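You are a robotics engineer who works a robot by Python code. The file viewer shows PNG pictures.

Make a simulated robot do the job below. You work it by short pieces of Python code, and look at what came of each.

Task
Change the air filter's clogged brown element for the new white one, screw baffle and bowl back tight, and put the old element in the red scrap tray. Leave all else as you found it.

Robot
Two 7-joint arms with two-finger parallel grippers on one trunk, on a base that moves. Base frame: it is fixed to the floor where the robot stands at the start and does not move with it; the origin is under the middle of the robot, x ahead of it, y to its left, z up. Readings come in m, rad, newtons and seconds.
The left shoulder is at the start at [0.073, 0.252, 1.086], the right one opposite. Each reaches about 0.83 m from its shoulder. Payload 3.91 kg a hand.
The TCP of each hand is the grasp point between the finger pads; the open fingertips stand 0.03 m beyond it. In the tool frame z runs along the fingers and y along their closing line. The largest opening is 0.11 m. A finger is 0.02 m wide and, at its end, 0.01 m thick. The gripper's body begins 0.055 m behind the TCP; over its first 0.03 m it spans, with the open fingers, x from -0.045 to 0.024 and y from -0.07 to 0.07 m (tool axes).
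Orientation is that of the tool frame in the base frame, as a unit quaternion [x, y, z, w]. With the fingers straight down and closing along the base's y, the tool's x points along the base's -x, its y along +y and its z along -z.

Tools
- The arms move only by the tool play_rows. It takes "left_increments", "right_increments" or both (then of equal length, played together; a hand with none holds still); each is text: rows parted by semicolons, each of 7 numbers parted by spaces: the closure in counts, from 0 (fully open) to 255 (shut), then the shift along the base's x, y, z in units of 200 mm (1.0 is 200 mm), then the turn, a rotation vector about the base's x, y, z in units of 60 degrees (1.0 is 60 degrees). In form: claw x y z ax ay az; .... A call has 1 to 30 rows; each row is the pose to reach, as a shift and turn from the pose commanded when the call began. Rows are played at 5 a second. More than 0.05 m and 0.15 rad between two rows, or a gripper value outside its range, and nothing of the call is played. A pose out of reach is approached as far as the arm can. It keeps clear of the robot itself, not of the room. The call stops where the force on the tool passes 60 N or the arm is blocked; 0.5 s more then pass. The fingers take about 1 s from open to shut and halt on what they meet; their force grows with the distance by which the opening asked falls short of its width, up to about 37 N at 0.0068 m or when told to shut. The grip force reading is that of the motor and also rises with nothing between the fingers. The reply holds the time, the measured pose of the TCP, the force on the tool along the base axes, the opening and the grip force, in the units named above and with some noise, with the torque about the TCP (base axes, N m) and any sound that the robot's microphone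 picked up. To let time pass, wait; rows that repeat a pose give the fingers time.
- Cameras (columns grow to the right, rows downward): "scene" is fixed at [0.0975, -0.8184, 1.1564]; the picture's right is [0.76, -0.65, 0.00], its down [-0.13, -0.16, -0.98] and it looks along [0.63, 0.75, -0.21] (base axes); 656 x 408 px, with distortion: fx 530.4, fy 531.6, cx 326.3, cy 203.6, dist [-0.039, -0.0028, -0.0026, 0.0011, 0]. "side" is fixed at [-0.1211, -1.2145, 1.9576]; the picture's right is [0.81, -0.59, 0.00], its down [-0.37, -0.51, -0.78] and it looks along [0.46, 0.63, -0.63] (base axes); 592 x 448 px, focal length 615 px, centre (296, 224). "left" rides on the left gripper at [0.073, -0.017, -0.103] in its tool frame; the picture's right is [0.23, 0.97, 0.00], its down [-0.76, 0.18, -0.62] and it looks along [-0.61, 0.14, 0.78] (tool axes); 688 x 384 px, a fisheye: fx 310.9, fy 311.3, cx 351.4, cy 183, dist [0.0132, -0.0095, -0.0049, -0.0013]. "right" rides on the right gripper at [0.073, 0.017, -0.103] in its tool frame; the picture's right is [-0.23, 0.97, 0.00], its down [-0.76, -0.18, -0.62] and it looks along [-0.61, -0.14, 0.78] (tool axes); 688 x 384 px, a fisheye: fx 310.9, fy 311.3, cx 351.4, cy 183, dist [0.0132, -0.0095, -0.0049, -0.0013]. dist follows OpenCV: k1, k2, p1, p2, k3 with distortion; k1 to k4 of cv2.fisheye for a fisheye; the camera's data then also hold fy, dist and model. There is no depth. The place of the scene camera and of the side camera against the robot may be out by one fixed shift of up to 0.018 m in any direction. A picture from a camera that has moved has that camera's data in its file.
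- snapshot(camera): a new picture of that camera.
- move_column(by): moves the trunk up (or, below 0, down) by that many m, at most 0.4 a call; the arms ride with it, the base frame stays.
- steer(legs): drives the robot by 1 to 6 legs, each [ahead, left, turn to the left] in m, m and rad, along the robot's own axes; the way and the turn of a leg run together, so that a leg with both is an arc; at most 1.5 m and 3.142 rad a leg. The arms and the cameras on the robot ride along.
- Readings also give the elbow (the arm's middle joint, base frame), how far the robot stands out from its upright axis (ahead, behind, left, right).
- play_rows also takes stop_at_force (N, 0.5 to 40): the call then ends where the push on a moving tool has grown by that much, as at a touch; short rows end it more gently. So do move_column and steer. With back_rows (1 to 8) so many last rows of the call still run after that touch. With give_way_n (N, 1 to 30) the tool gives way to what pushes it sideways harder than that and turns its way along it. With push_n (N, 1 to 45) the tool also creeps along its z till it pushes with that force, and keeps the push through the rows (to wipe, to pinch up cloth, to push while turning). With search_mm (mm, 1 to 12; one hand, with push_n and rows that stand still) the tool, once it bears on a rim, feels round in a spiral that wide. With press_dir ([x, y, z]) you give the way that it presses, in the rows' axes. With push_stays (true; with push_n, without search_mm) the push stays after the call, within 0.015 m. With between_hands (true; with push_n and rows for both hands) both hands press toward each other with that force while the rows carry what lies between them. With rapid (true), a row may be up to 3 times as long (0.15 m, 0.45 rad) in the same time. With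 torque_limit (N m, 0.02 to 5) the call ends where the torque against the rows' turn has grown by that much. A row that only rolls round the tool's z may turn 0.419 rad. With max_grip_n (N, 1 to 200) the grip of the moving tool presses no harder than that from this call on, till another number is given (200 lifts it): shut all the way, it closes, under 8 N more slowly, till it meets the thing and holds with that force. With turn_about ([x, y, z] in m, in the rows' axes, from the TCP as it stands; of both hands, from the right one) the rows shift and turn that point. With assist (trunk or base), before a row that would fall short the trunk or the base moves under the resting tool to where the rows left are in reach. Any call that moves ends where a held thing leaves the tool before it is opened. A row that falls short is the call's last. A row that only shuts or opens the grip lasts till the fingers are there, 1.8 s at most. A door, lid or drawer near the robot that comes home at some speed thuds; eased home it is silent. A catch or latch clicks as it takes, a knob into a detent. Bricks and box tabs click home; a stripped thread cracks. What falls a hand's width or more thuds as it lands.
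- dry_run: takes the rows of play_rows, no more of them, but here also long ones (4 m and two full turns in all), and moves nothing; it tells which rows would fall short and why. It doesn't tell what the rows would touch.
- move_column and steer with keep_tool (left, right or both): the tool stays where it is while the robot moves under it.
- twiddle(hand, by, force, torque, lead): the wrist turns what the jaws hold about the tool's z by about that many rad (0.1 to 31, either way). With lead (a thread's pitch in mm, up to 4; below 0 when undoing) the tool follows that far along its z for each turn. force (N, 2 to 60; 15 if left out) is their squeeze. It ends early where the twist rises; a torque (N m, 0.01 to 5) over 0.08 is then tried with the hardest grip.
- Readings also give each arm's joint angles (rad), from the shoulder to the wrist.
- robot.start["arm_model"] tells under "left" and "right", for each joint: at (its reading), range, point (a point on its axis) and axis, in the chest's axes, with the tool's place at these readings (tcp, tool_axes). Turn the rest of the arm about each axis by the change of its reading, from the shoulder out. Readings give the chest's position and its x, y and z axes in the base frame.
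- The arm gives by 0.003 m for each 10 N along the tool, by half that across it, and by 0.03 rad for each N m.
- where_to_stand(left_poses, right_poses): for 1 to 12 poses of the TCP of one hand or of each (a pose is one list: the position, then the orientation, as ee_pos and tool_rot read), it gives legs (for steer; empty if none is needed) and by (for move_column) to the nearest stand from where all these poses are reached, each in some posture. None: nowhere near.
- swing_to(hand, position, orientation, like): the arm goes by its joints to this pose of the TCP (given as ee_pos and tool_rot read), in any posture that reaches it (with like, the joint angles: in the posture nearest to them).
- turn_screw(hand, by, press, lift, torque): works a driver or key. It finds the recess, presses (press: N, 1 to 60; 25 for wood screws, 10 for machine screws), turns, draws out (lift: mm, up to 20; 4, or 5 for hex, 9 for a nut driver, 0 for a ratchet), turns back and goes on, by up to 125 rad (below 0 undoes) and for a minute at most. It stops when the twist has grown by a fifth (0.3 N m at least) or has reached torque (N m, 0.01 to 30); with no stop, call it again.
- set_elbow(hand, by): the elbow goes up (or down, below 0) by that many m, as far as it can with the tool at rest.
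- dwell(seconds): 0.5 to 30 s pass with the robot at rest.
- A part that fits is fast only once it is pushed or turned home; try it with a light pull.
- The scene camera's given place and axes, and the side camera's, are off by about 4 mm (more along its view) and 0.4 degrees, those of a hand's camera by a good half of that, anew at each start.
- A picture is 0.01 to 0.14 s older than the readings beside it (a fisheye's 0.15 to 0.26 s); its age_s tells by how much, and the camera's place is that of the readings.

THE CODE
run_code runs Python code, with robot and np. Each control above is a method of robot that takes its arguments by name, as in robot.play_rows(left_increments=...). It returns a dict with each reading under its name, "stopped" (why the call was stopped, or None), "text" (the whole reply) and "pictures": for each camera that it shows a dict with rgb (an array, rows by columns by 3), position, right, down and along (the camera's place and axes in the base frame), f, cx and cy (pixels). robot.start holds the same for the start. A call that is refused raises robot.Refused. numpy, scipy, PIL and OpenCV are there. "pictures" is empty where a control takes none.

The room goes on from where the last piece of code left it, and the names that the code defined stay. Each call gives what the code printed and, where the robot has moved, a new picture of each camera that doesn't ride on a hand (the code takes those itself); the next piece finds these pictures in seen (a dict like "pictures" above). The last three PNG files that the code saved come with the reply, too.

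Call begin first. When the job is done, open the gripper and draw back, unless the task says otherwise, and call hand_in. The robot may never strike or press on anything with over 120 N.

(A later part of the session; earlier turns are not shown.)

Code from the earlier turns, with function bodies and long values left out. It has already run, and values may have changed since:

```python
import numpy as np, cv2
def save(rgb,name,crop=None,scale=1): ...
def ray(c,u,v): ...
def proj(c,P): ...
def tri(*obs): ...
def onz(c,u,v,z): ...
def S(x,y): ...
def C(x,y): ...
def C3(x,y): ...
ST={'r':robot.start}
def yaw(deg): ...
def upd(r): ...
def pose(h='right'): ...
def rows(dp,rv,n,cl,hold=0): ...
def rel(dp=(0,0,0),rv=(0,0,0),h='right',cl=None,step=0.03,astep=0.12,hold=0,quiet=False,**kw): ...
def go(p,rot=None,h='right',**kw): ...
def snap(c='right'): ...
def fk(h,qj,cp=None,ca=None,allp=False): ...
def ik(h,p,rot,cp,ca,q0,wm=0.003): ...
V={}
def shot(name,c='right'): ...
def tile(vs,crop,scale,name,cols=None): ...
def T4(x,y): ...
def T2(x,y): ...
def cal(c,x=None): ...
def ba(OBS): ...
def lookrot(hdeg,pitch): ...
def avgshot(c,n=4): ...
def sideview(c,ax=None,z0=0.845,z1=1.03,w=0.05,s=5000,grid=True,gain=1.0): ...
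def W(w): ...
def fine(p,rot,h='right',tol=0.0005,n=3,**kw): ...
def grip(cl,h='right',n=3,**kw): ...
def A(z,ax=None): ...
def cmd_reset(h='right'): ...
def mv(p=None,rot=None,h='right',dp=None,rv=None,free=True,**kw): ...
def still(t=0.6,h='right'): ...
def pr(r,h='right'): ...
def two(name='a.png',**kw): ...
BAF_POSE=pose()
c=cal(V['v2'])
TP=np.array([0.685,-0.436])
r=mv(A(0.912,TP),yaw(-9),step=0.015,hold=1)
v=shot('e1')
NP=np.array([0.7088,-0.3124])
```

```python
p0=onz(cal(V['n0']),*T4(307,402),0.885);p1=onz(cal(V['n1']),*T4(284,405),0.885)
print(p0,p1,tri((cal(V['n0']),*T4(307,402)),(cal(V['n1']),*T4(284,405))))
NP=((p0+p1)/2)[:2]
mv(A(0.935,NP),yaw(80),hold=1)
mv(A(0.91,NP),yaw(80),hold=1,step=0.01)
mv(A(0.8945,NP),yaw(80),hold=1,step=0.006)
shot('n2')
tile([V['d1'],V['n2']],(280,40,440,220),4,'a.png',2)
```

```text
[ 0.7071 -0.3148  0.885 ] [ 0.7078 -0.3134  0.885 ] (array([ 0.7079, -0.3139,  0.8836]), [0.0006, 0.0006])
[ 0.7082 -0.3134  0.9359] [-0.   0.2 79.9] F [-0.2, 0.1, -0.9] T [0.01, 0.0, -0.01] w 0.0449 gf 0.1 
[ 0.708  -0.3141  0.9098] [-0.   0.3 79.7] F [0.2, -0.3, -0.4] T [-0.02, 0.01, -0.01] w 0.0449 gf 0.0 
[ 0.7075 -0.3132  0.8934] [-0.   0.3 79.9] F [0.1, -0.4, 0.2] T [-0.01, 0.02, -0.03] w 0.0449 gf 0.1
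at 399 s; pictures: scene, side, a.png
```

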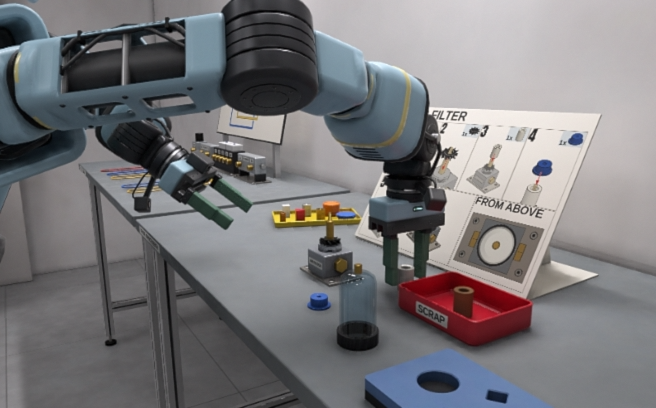

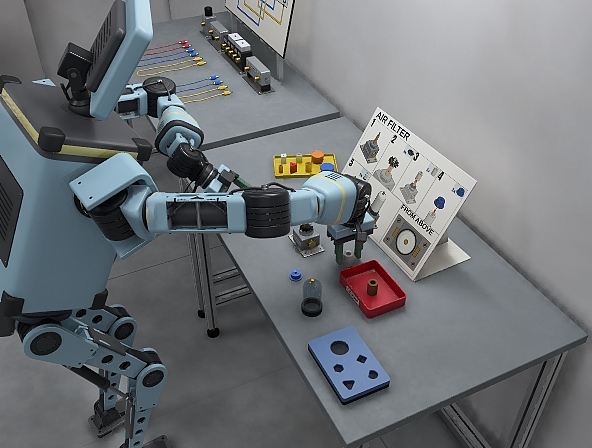

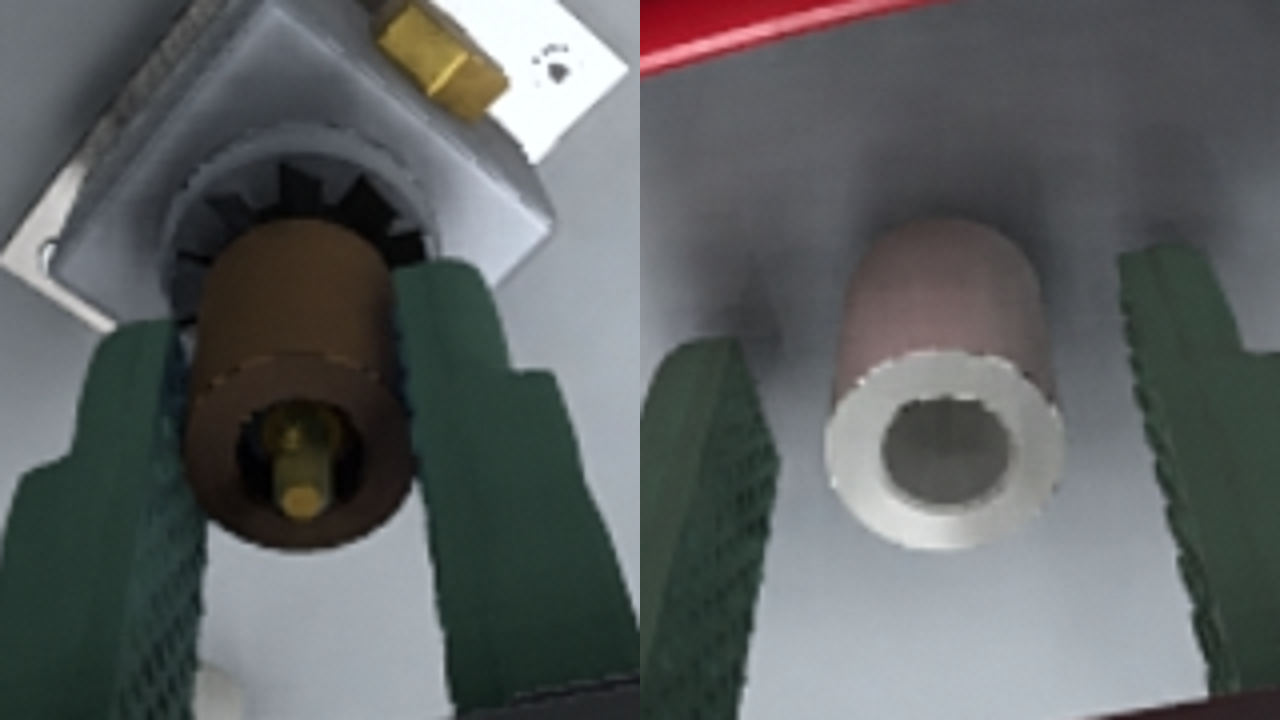

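```python
grip(255,n=4,max_grip_n=12)
mv(dp=[0,0,0.03],step=0.01)
mv(dp=[0,0,0.11],step=0.025)
mv(A(1.03),yaw(-48),hold=1)
mv(A(1.012),yaw(-48),hold=1)
mv(A(1.004),yaw(-48),hold=1)
two('a.png',gain=1.0,z0=0.91,z1=1.0,w=0.04,s=8000);
shot('n3'); tile([V['d1'],V['n3']],(280,40,440,220),4,'b.png',2)
```

```text
[ 0.7074 -0.3132  0.8934] [-0.   0.3 79.8] F [-0.2, 0.3, 0.6] T [-0.01, 0.0, -0.02] w 0.0253 gf 10.0 
[ 0.7073 -0.3144  0.9239] [-0.1  0.2 79.9] F [0.2, -0.3, -1.3] T [-0.01, -0.01, 0.0] w 0.0253 gf 10.5 
[ 0.7062 -0.3135  1.0344] [-0.   0.2 79.9] F [-0.6, -0.9, 0.7] T [0.02, -0.01, 0.01] w 0.0253 gf 10.1 
[ 0.664  -0.1853  1.029 ] [ -0.1   0.2 -48.1] F [-0.2, -0.9, 0.2] T [-0.01, 0.01, 0.0] w 0.0253 gf 10.2 
[ 0.665  -0.1846  1.0123] [  0.    0.  -48.1] F [0.7, 0.3, 0.7] T [0.04, 0.04, 0.0] w 0.0253 gf 10.7 
[ 0.6659 -0.186   1.0032] [  0.1   0.2 -48.1] F [-0.3, -0.1, -0.9] T [-0.02, 0.02, 0.0] w 0.0253 gf 10.2
at 411 s; pictures: scene, side, a.png, b.png
```

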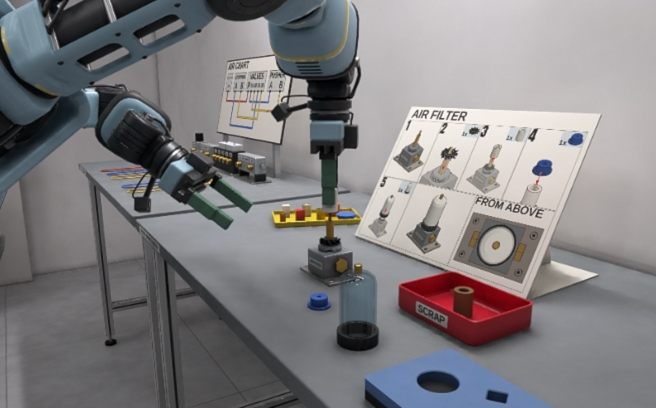

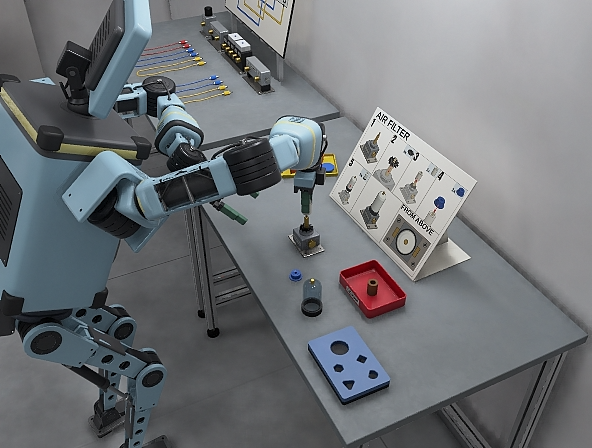

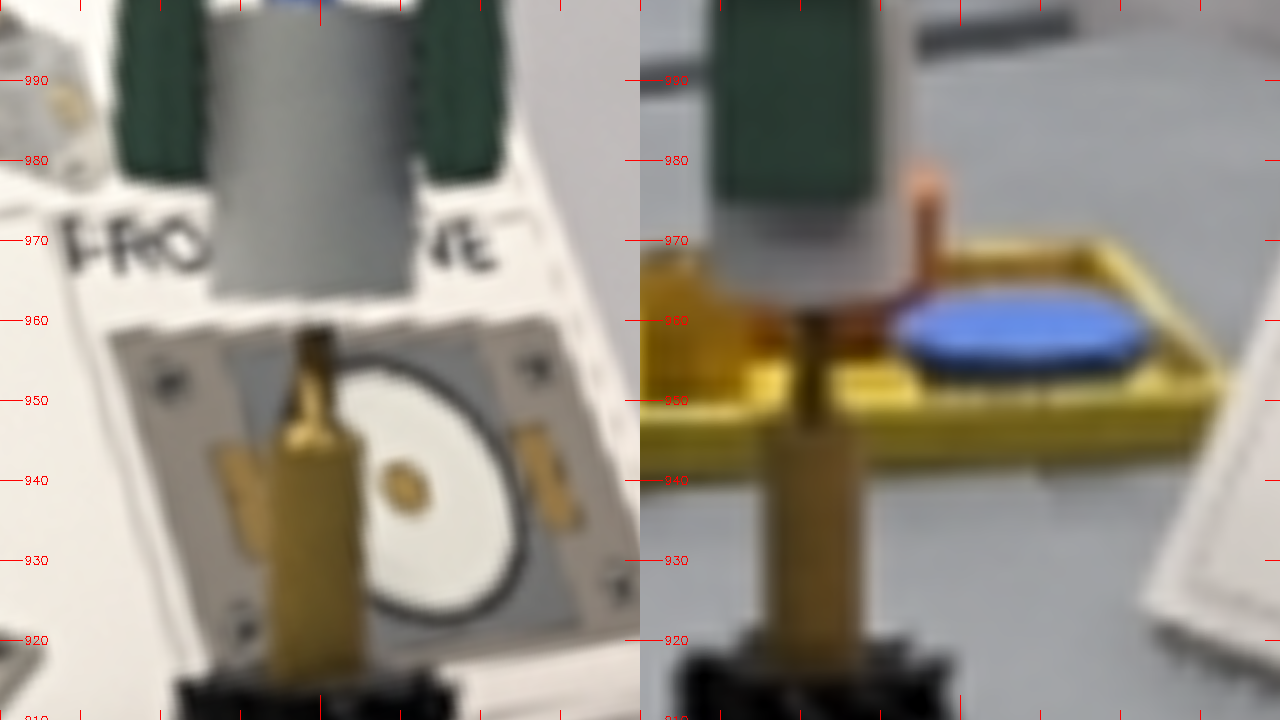

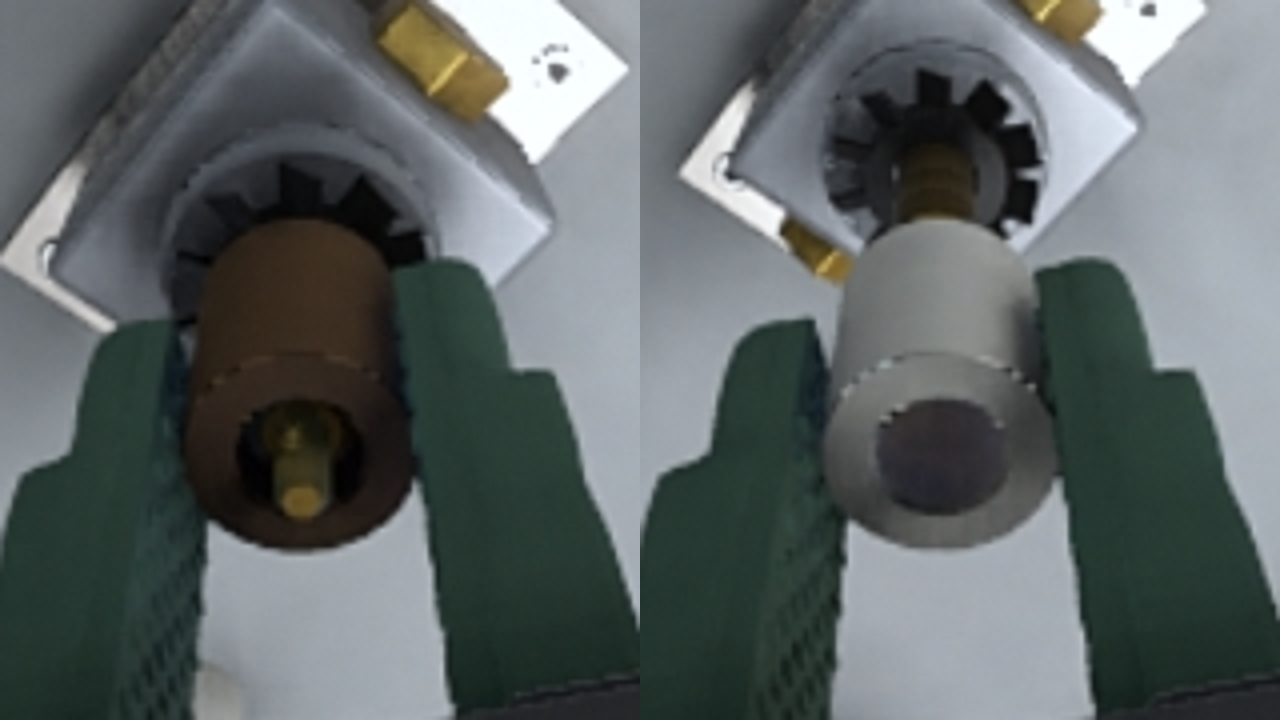

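```python
mv(dp=[-0.0001,-0.0001,-0.026],step=0.0012,stop_at_force=4)
if not ST['r']['stopped']:
    mv(dp=[0,0,-0.026],step=0.0012,stop_at_force=4,free=False)
still()
two('a.png',gain=1.0,z0=0.89,z1=0.98,w=0.04,s=8000);
```

```text
[ 0.664  -0.1855  0.9784] [  0.    0.  -48.1] F [0.2, 1.2, -0.9] T [0.01, 0.03, 0.02] w 0.0253 gf 10.8 
[ 0.6648 -0.1859  0.9568] [  0.    0.  -48.1] F [0.4, 0.2, 0.0] T [0.02, 0.0, 0.02] w 0.0253 gf 10.0 ["stopped in row 20 (right hand): the force on the tool changed by as much as was asked; the commanded pose now lies on the row's line, as far along as the tool got"]
[ 0.6648 -0.1859  0.9568] [  0.    0.  -48.1] F [1.5, -0.1, 0.0] T [0.0, 0.02, 0.04] w 0.0253 gf 10.3
at 422 s; pictures: scene, side, a.png
```

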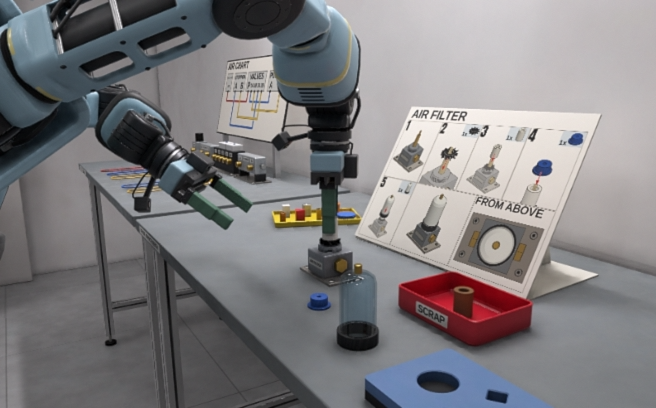

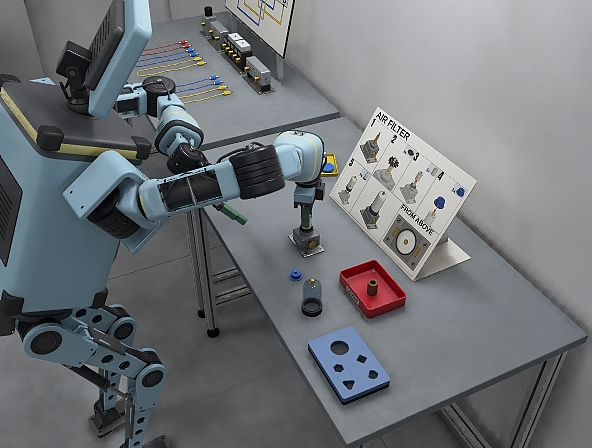

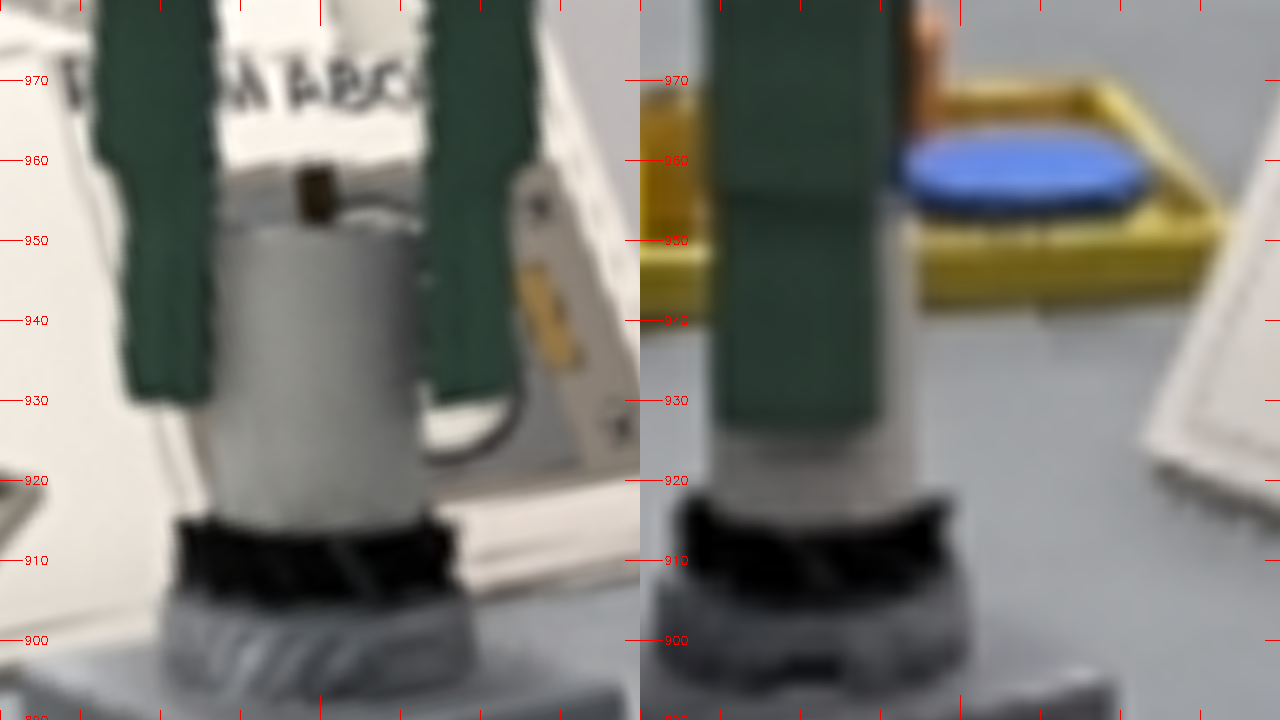

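```python
grip(W(0.04),n=3)
mv(A(1.0),yaw(-48),step=0.01)
mv(A(1.02),yaw(-48))
shot('f0')
FP=BAF_POSE[0][:2]+[-0.0003,0.0]
mv(A(1.02,FP),yaw(0),hold=1)
mv(A(0.93,FP),yaw(0),step=0.02,hold=1)
mv(A(0.90,FP),yaw(0),step=0.01,hold=1)
mv(A(0.889,FP),yaw(0),step=0.006,hold=1)
mv(A(0.8846,FP),yaw(0),step=0.003,hold=1)
shot('f1')
tile([V['f0'],V['baf_rel'],V['f1']],(290,50,420,190),4,'b.png')
```

```text
[ 0.6648 -0.1859  0.9569] [  0.    0.  -48.1] F [0.3, -1.0, -0.9] T [0.04, 0.0, 0.01] w 0.0404 gf 0.1 
[ 0.6654 -0.1851  0.9999] [  0.    0.  -48.1] F [0.0, 0.3, 0.2] T [0.01, 0.03, -0.01] w 0.0404 gf 0.0 
[ 0.6647 -0.1855  1.0212] [  0.    0.  -48.1] F [-1.1, -0.5, -0.1] T [0.02, 0.01, 0.01] w 0.0404 gf 0.1 
[ 0.5651 -0.2738  1.0195] [-0.  -0.2  0.2] F [0.7, -0.3, -0.2] T [-0.04, 0.02, 0.02] w 0.0404 gf 0.0 
[ 0.5644 -0.2748  0.9292] [-0.1  0.   0.1] F [-0.2, -0.1, 0.2] T [0.03, -0.02, -0.02] w 0.0404 gf 0.0 
[ 0.5655 -0.275   0.9002] [-0.1  0.   0.1] F [-0.1, -0.7, 0.2] T [-0.04, 0.0, 0.0] w 0.0404 gf 0.1 
[ 0.5657 -0.2745  0.8892] [-0.1  0.   0.1] F [0.4, -0.5, -0.7] T [0.01, -0.02, 0.02] w 0.0404 gf 0.1 
[ 0.5646 -0.2728  0.8857] [-0.1  0.   0.1] F [-1.0, -0.2, 0.2] T [-0.02, -0.05, 0.01] w 0.0404 gf 0.0
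at 432 s; pictures: scene, side, b.png
```

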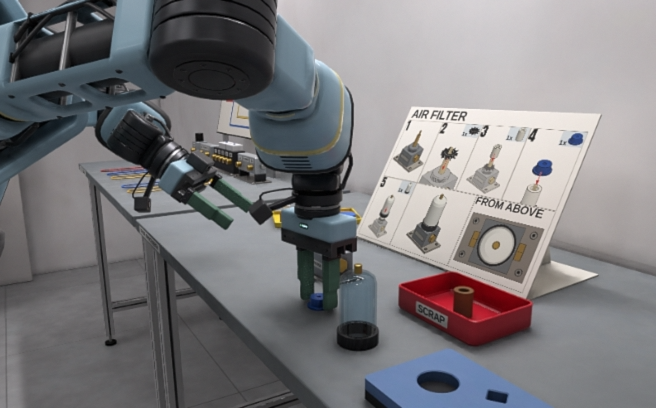

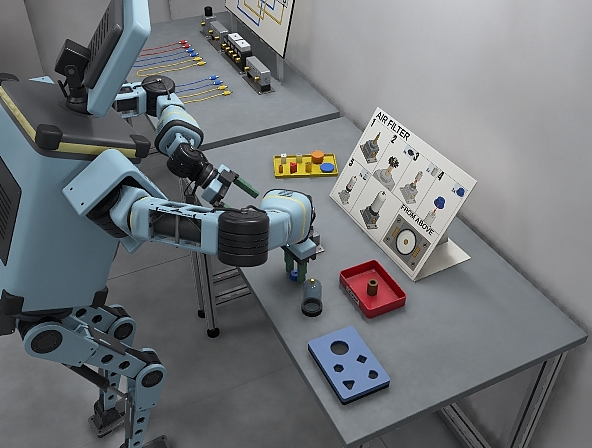

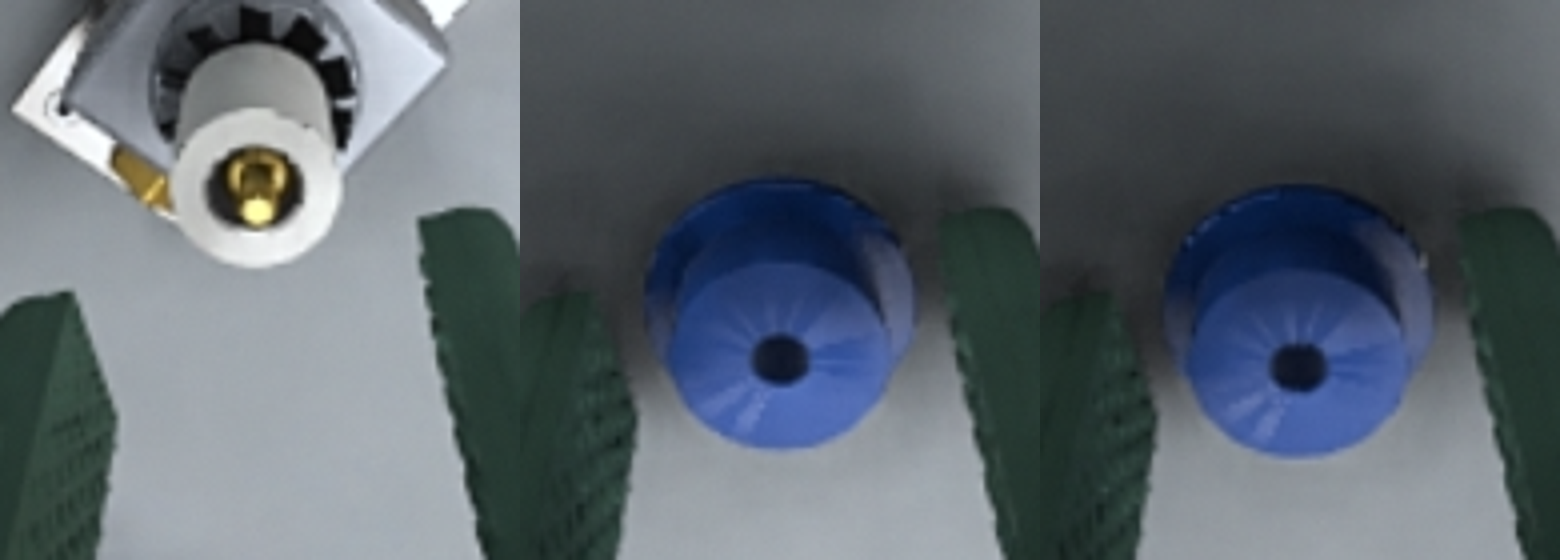

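```python
mv(dp=[0.0005,0,0.0002],hold=1)
grip(255,n=4,max_grip_n=20)
shot('f2')
mv(dp=[0,0,0.03],step=0.01)
mv(dp=[0,0,0.11],step=0.025)
mv(A(1.02),yaw(-48),hold=1)
mv(A(1.005),yaw(-48),hold=1)
mv(A(0.997),yaw(-48),hold=1)
mv(A(0.993),yaw(-48),hold=1)
two('a.png',gain=1.2,z0=0.93,z1=0.99,w=0.04,s=10000);
shot('f3'); tile([V['c1'],V['c2'],V['f3']],(290,50,420,190),4,'b.png')
```

```text
[ 0.5646 -0.2727  0.8859] [-0.1 -0.1  0.1] F [0.6, 0.5, -0.8] T [-0.01, 0.02, -0.02] w 0.0404 gf 0.1 
[ 0.5646 -0.2727  0.8858] [-0.1  0.   0.1] F [0.4, -0.3, 0.1] T [0.03, 0.0, 0.0] w 0.0242 gf 17.8 
[ 0.565  -0.2743  0.9155] [-0.1 -0.1  0.1] F [-1.0, 0.3, -0.4] T [-0.02, 0.01, 0.03] w 0.0242 gf 18.1 
[ 0.565  -0.2742  1.0252] [-0.1  0.   0.1] F [0.8, -0.5, -1.0] T [0.0, 0.0, -0.02] w 0.0242 gf 17.7 
[ 0.6647 -0.1868  1.0193] [  0.1   0.2 -47.9] F [-1.4, -0.1, 0.4] T [-0.02, 0.01, 0.01] w 0.0242 gf 17.6 
[ 0.665  -0.1858  1.0056] [  0.    0.3 -47.9] F [0.3, 0.4, 0.5] T [-0.02, -0.02, 0.01] w 0.0242 gf 18.1 
[ 0.6641 -0.1861  0.9966] [  0.    0.3 -47.9] F [-0.5, 0.4, 0.3] T [0.02, 0.01, -0.01] w 0.0242 gf 17.8 
[ 0.6626 -0.1854  0.9922] [  0.    0.3 -47.9] F [0.3, 0.1, -0.2] T [0.03, 0.02, 0.02] w 0.0242 gf 17.7
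at 443 s; pictures: scene, side, a.png, b.png
```

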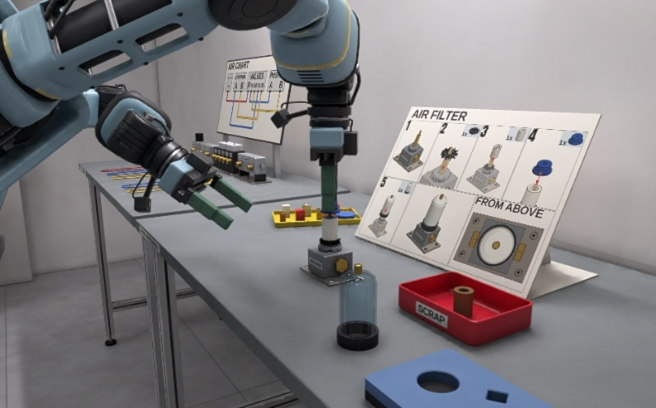

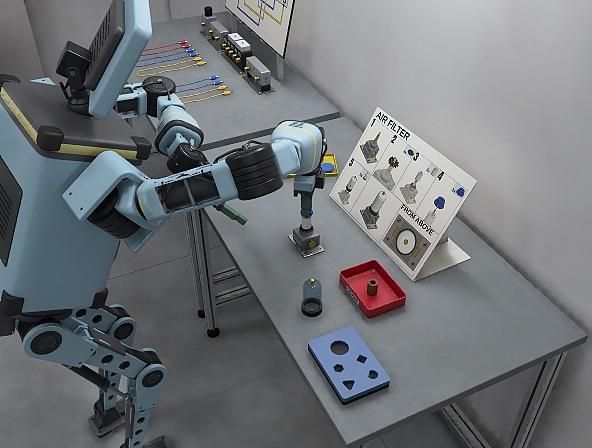

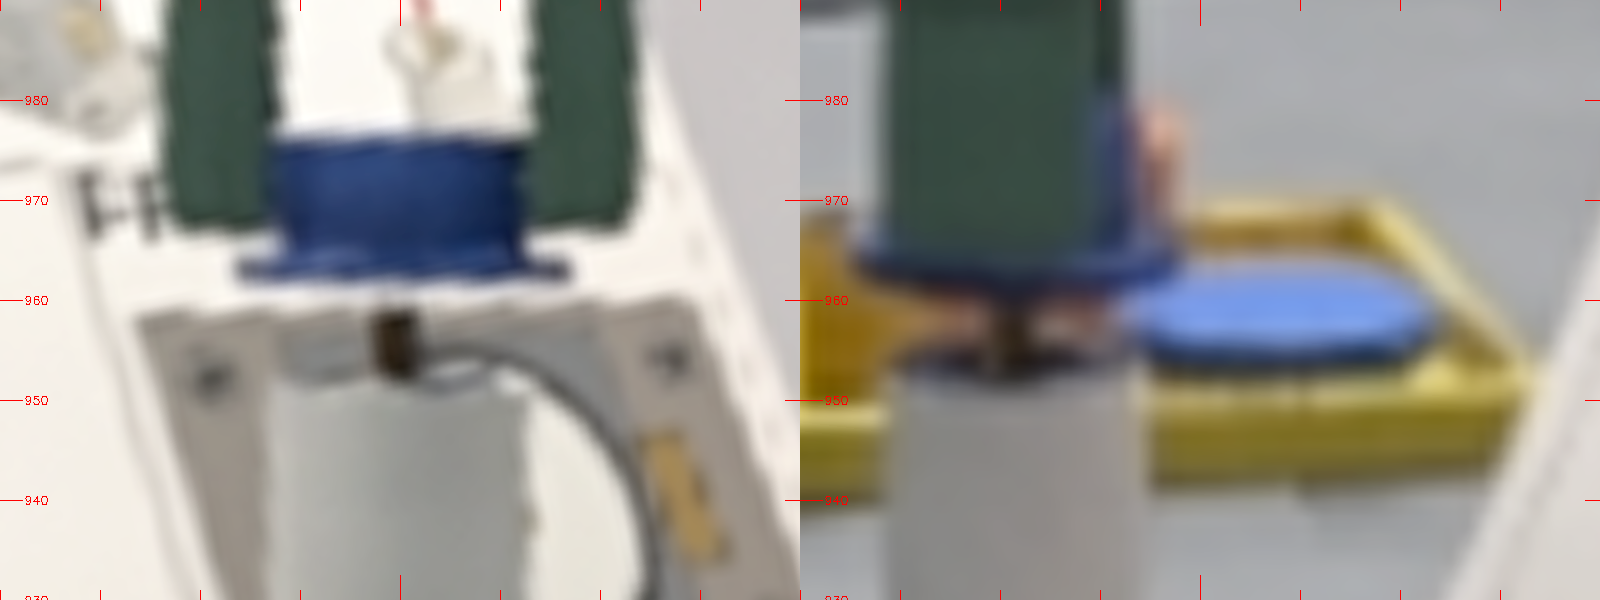

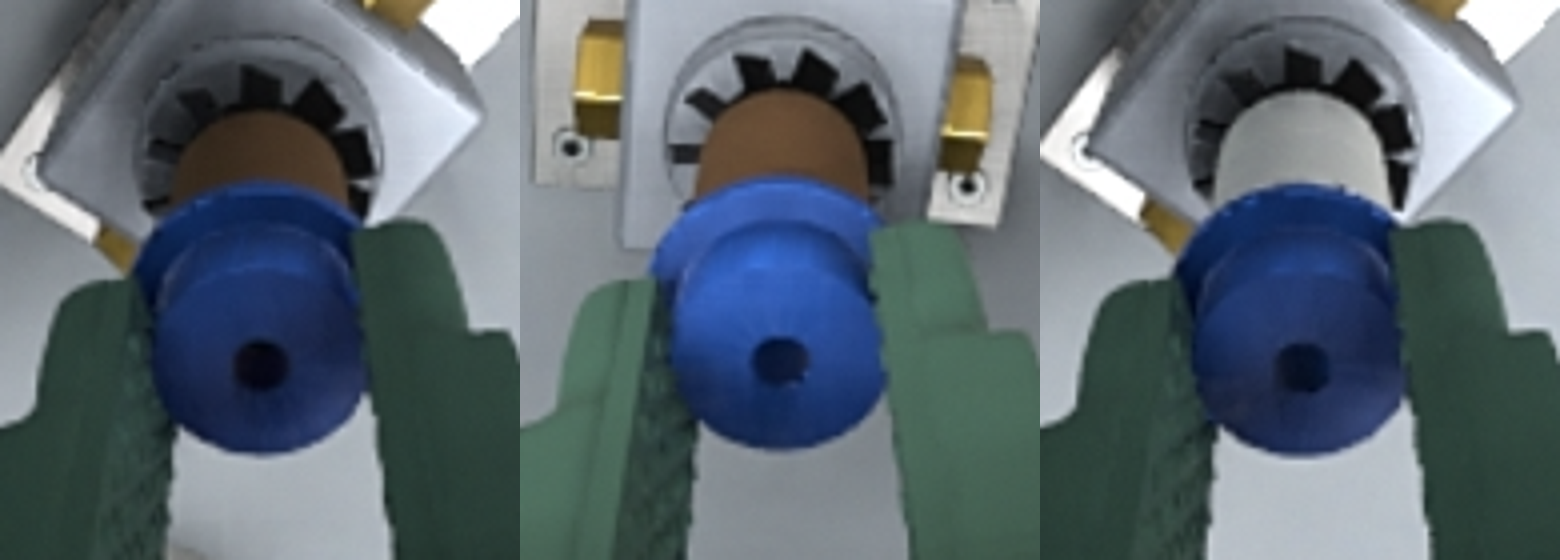

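```python
mv(dp=[0.0002,0.0008,-0.0005],hold=2,free=False)
two('a.png',gain=1.2,z0=0.93,z1=0.99,w=0.04,s=10000);
```

```text
[ 0.6653 -0.1843  0.9926] [  0.    0.3 -47.9] F [-1.3, -0.1, 0.4] T [0.01, -0.01, 0.0] w 0.0242 gf 17.9
at 445 s; pictures: scene, side, a.png
```

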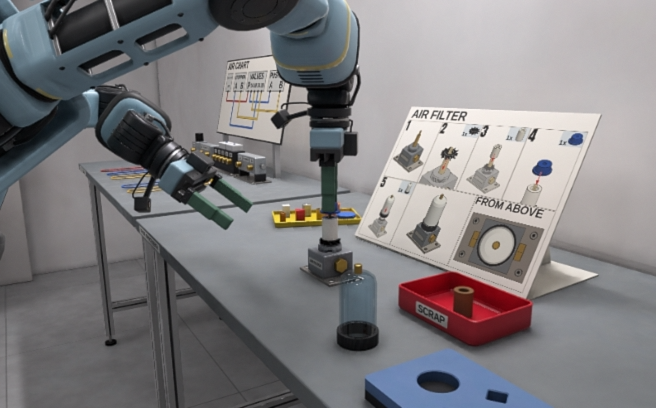

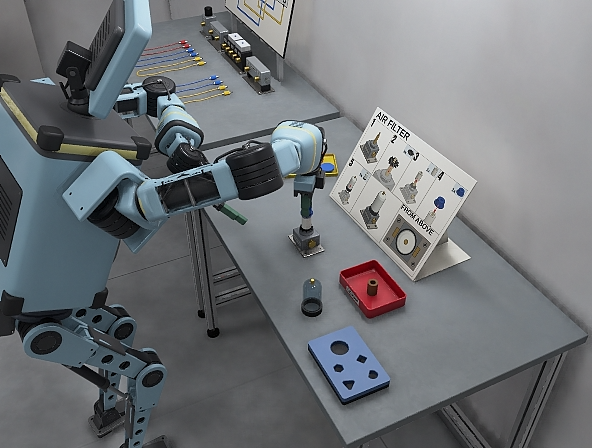

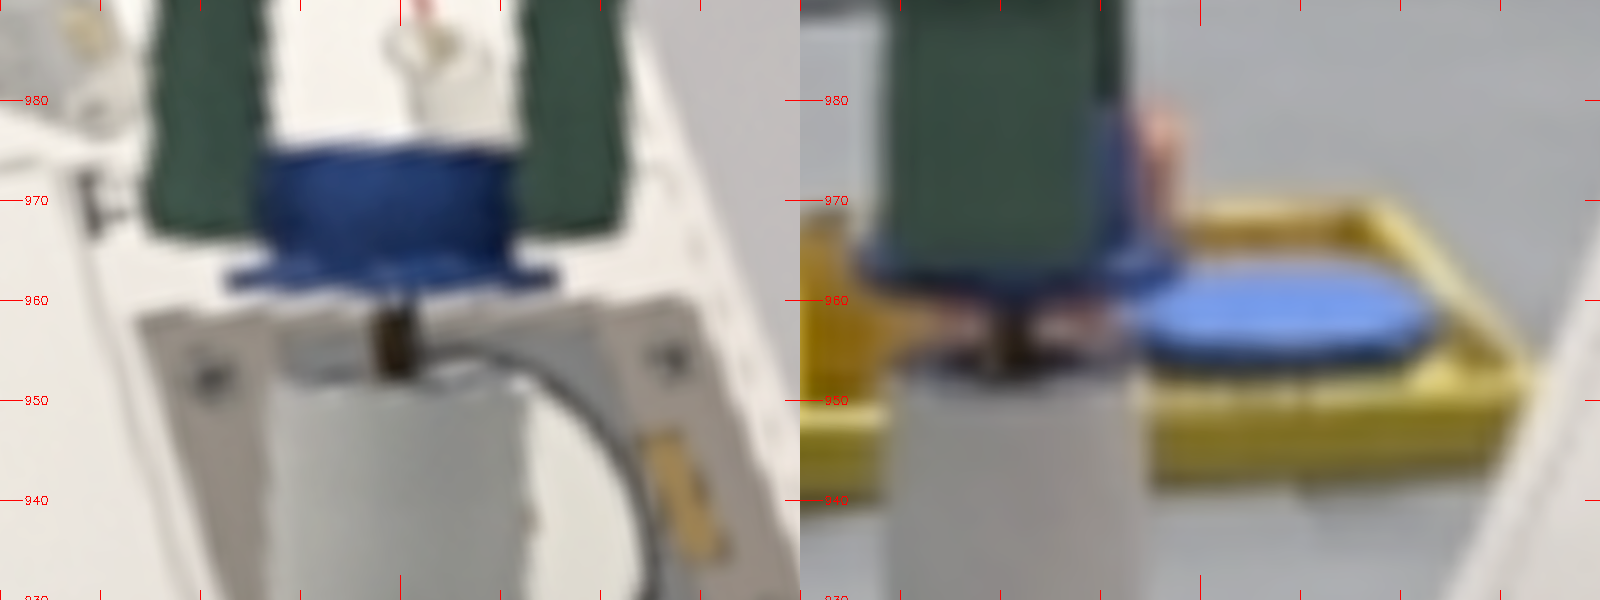

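```python
mv(dp=[-0.0004,0.0001,0],hold=1,free=False)
mv(dp=[0,0,-0.010],step=0.0005,stop_at_force=3,free=False)
still()
two('a.png',gain=1.2,z0=0.93,z1=0.99,w=0.04,s=10000);
```

```text
[ 0.6653 -0.1843  0.9926] [  0.    0.3 -47.9] F [0.6, 0.0, 0.5] T [-0.01, 0.01, 0.02] w 0.0242 gf 17.7 
[ 0.664  -0.1847  0.9875] [  0.1   0.2 -47.9] F [0.2, -0.5, 0.0] T [-0.02, -0.02, -0.04] w 0.0242 gf 17.9 ["stopped in row 15 (right hand): the force on the tool changed by as much as was asked; the commanded pose now lies on the row's line, as far along as the tool got"]
[ 0.664  -0.1847  0.9875] [  0.    0.3 -47.9] F [0.2, -0.2, -0.3] T [-0.02, 0.0, -0.03] w 0.0242 gf 18.0
at 450 s; pictures: scene, side, a.png
```

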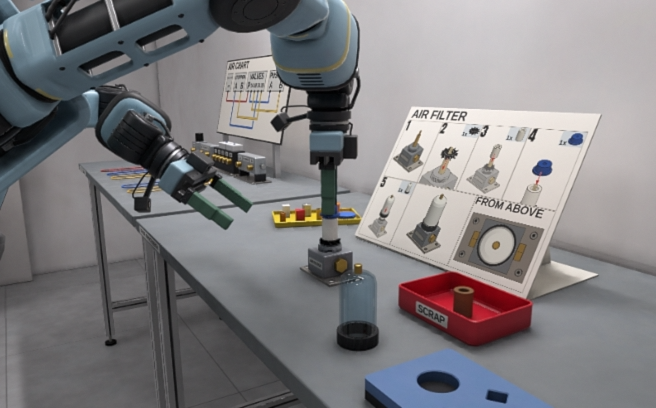

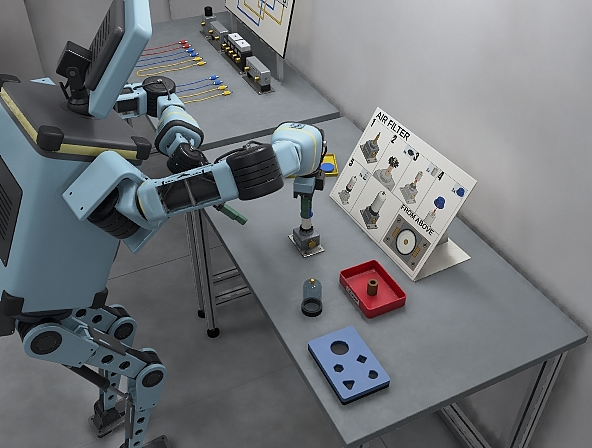

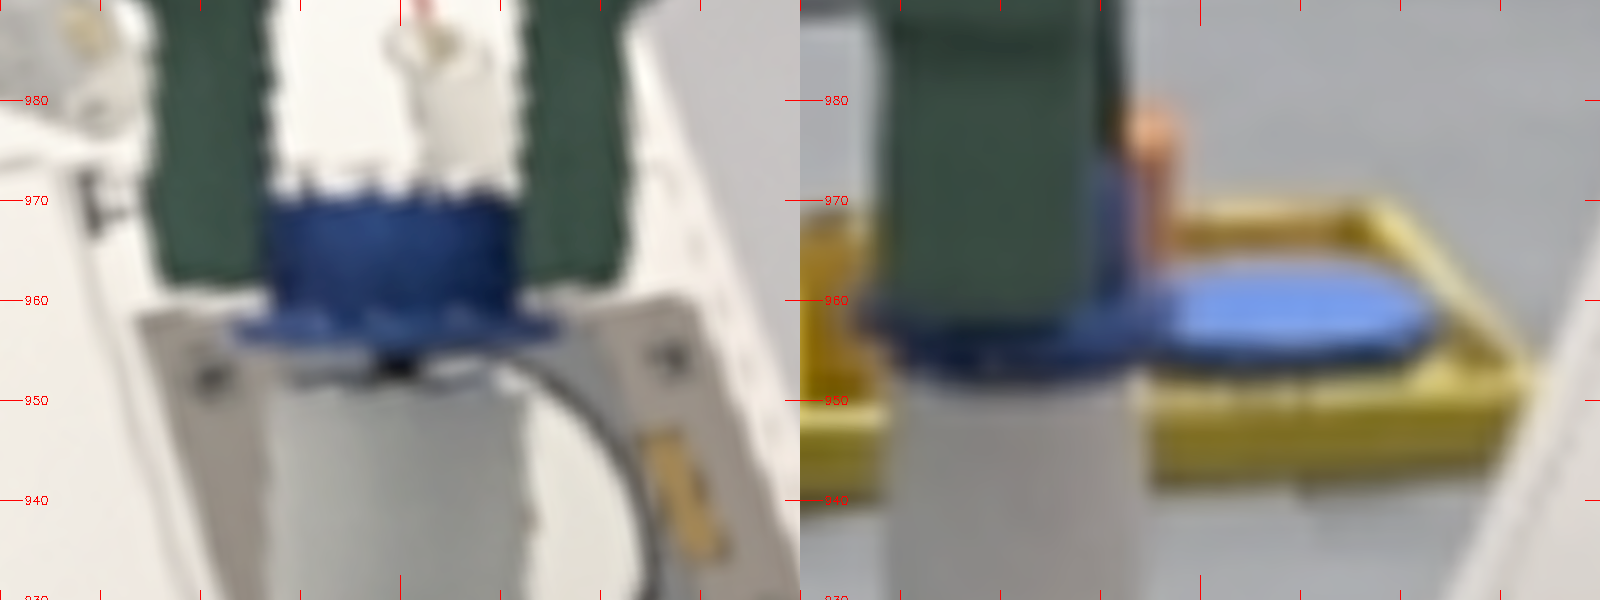

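```python
mv(dp=[0,0,-0.0007],hold=2,free=False)
for i in range(4):
    r=mv(rv=[0,0,0.95],astep=0.14,free=False,hold=2,torque_limit=0.3)
    if r['stopped']: break
print('forward')
for i in range(5):
    r=mv(dp=[0,0,-0.001*0.95/(2*np.pi)],rv=[0,0,-0.95],astep=0.14,free=False,hold=2,torque_limit=0.2)
    if r['stopped']: break
two('a.png',gain=1.2,z0=0.93,z1=0.99,w=0.04,s=10000);
```

```text
[ 0.664  -0.1847  0.9875] [  0.1   0.2 -47.9] F [-1.0, -0.3, 3.4] T [0.02, 0.01, -0.03] w 0.0242 gf 18.0 
[ 0.6639 -0.1847  0.9872] [ -0.    0.1 -41.8] F [0.4, 0.7, -0.4] T [0.02, -0.02, -0.02] w 0.0248 gf 20.8 ['stopped in row 3 (right hand): the torque grew by the amount asked; the commanded pose is now the measured one']
forward
[ 0.6644 -0.1845  0.9871] [  0.2   0.  -96.3] F [2.2, 1.3, -0.5] T [-0.03, 0.05, 0.01] w 0.0248 gf 20.7 
[ 0.6648 -0.186   0.9866] [  -0.4    0.5 -142.9] F [0.9, 4.3, -0.9] T [-0.05, -0.12, 0.04] w 0.0248 gf 21.1 ['right hand out of reach, approached as far as the arm can: row 7 (row 7: joint 2, 7 at its end (1 is at the shoulder); short by 0.002 m and 0.14 rad)']
[ 0.6649 -0.1862  0.9865] [  -0.7    0.6 -143.5] F [1.4, 4.9, -3.1] T [0.04, -0.13, 0.07] w 0.0248 gf 21.0 ['right hand out of reach, approached as far as the arm can: row 1 (row 1: joint 2, 7 at its end (1 is at the shoulder); short by 0.001 m and 0.122 rad)']
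[ 0.6648 -0.1864  0.9866] [  -0.8    0.9 -144. ] F [2.4, 8.4, -3.9] T [0.05, -0.15, 0.0] w 0.0248 gf 21.2 ['right hand out of reach, approached as far as the arm can: row 1 (row 1: joint 2, 7 at its end (1 is at the shoulder); short by 0.001 m and 0.122 rad)']
[ 0.6642 -0.1852  0.9866] [  -1.2    0.6 -144.8] F [-1.1, 9.1, -4.8] T [0.04, -0.21, 0.02] w 0.0248 gf 20.8 ['right hand out of reach, approached as far as the arm can: row 1 (row 1: joint 2, 7 at its end (1 is at the shoulder); short by 0.001 m and 0.122 rad)']
at 456 s; pictures: scene, side, a.png
```

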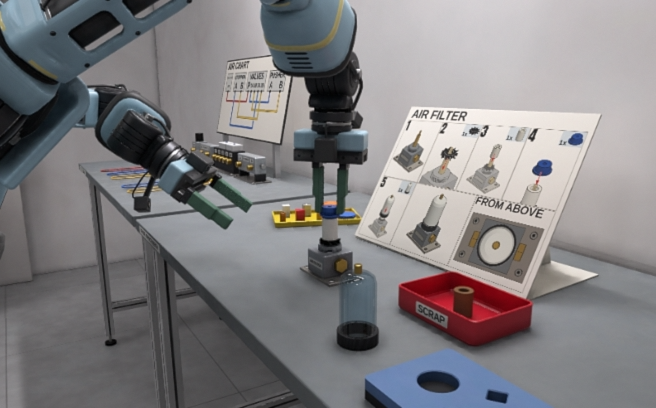

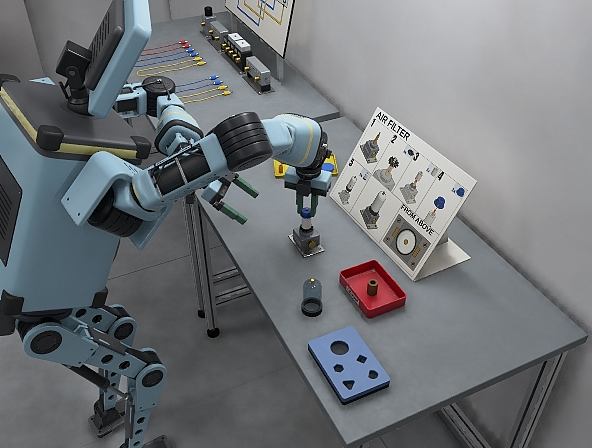

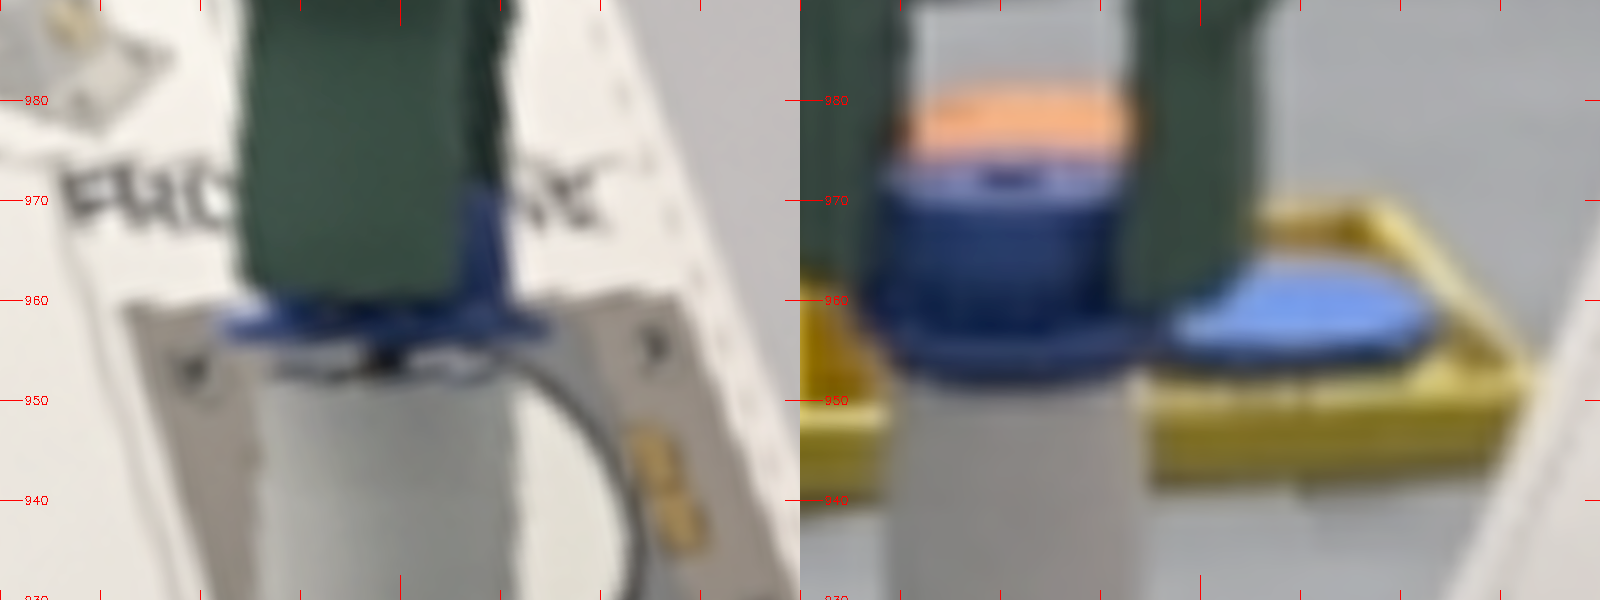

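```python
pr(ST['r'],'left')
r=grip(W(0.04),n=3); print(r['right_joint angles'],r['right_elbow'],r['chest position'],r['robot x, y, heading'])
cmd_reset()
mv(A(0.989),yaw(-90),hold=1)
r=mv(A(0.989),yaw(0),hold=1); print(r['right_joint angles'],r['right_elbow'])
two('a.png',gain=1.2,z0=0.93,z1=0.99,w=0.04,s=10000);
```

```text
[ 0.5491 -0.0555  0.9641] [ -0.5 -53.8 -47.7] F [0.1, 0.6, 0.7] T [0.0, 0.0, 0.03] w 0.1102 gf 0.1 
[ 0.6641 -0.1851  0.9865] [  -1.4    1.2 -145.5] F [-0.6, 0.4, 0.6] T [0.0, 0.0, -0.01] w 0.04 gf 0.1 
[-0.363, 2.56, 0.466, 1.649, 2.281, -1.004, 3.03] [0.4149, -0.3035, 1.3217] [0.175, 0.1195, 1.1539] [0.1292, 0.1171, -0.003]
[ 0.6671 -0.1915  0.9901] [  0.3  -0.8 -89.2] F [0.6, -0.6, -1.8] T [-0.02, 0.0, -0.01] w 0.04 gf 0.0 
[ 0.664  -0.1845  0.988 ] [-0.3  0.   0. ] F [0.0, 0.5, -0.2] T [-0.01, 0.05, 0.01] w 0.04 gf 0.1 
[-0.632, 2.34, 0.946, 1.656, 1.892, -1.304, 0.702] [0.4199, -0.3561, 1.2518]
at 464 s; pictures: scene, side, a.png
```

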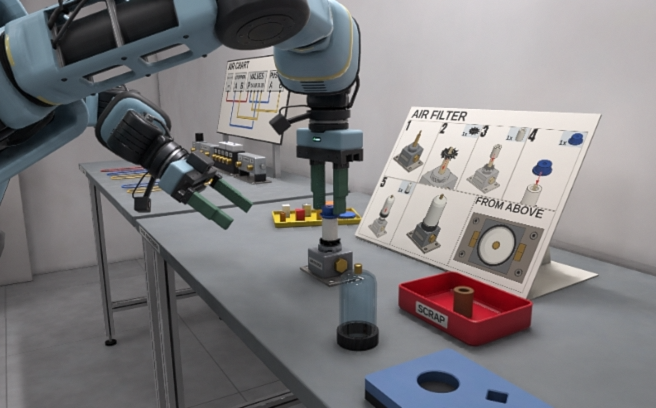

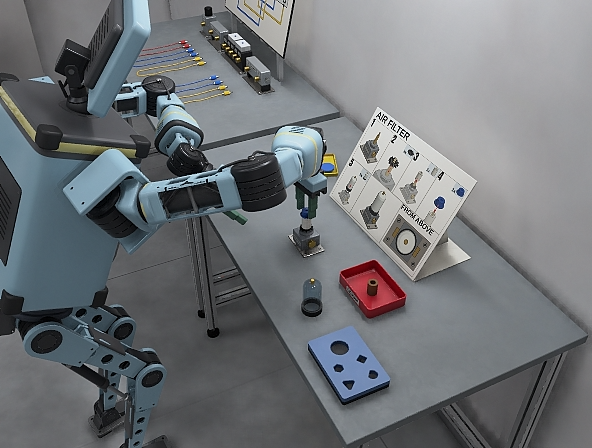

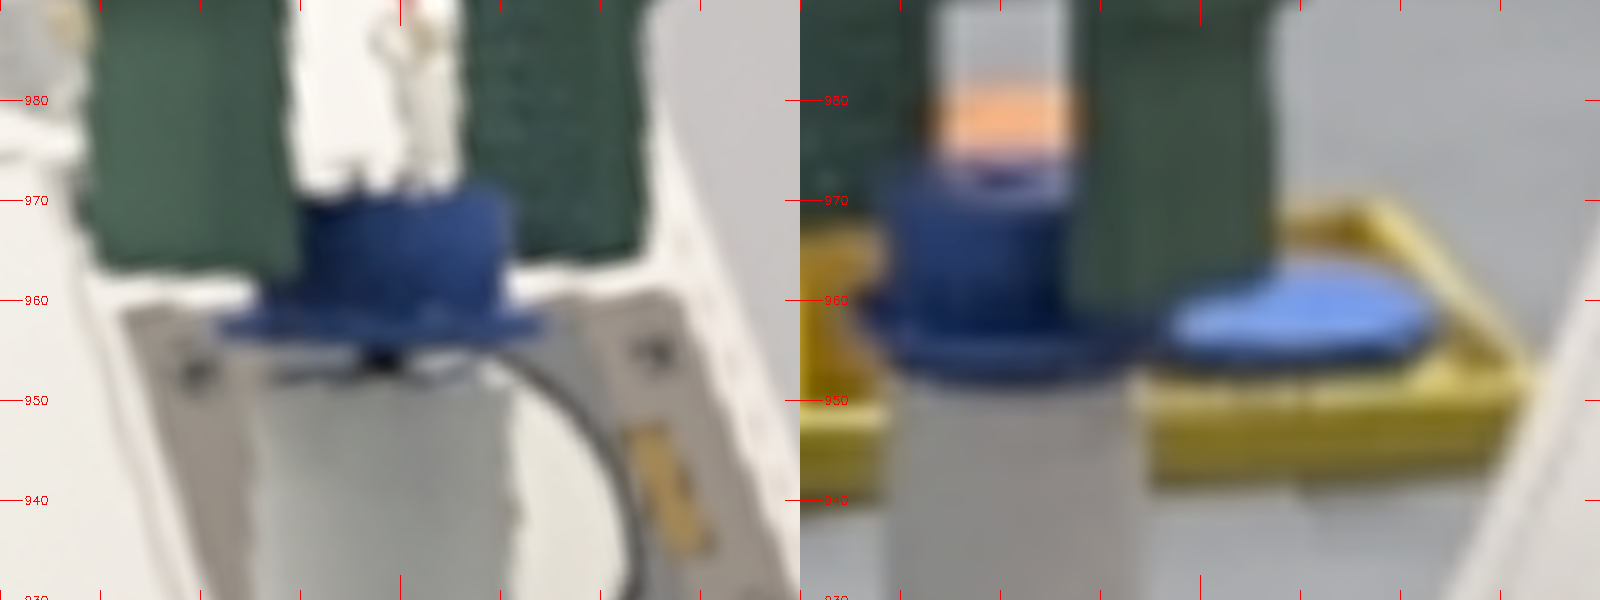

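```python
mv(A(0.992),yaw(90),hold=1)
mv(A(0.9865),yaw(90),hold=1)
mv(A(0.992),yaw(90),hold=1)
mv(A(0.9865),yaw(90),hold=1)
grip(255,n=4,max_grip_n=12)
still()
r=upd(robot.twiddle(hand='right',by=6.3,force=12,lead=1.0)); pr(r); cmd_reset()
two('a.png',gain=1.2,z0=0.93,z1=0.99,w=0.04,s=10000);
```

```text
[ 0.6654 -0.1848  0.9932] [-0.2  0.1 90. ] F [-0.4, -0.2, 0.4] T [-0.01, -0.01, -0.03] w 0.04 gf 0.0 
[ 0.6644 -0.1861  0.9868] [-0.   0.2 89.7] F [-0.6, 0.0, -0.8] T [-0.01, 0.0, 0.02] w 0.04 gf 0.0 
[ 0.6647 -0.1853  0.9919] [-0.   0.2 89.7] F [-0.1, 0.0, 1.1] T [0.01, -0.02, 0.04] w 0.04 gf 0.0 
[ 0.6643 -0.185   0.9871] [-0.   0.2 89.7] F [-0.1, -0.1, 0.2] T [-0.03, -0.02, -0.03] w 0.04 gf 0.2 
[ 0.6645 -0.1849  0.9872] [ 0.   0.2 90.2] F [0.4, -0.1, -0.3] T [0.01, 0.06, 0.03] w 0.0245 gf 11.0 
[ 0.6645 -0.1849  0.9872] [ 0.   0.2 90.2] F [0.7, 0.0, -0.3] T [0.0, 0.03, 0.02] w 0.0245 gf 10.5 
[ 0.6649 -0.1859  0.9861] [  0.1   0.4 -91.5] F [0.8, 0.4, -0.9] T [-0.02, 0.01, 0.01] w 0.0385 gf 0.1 ['fingers rolled: 6.301', 'strokes: 3']
at 489 s; pictures: scene, side, a.png
```

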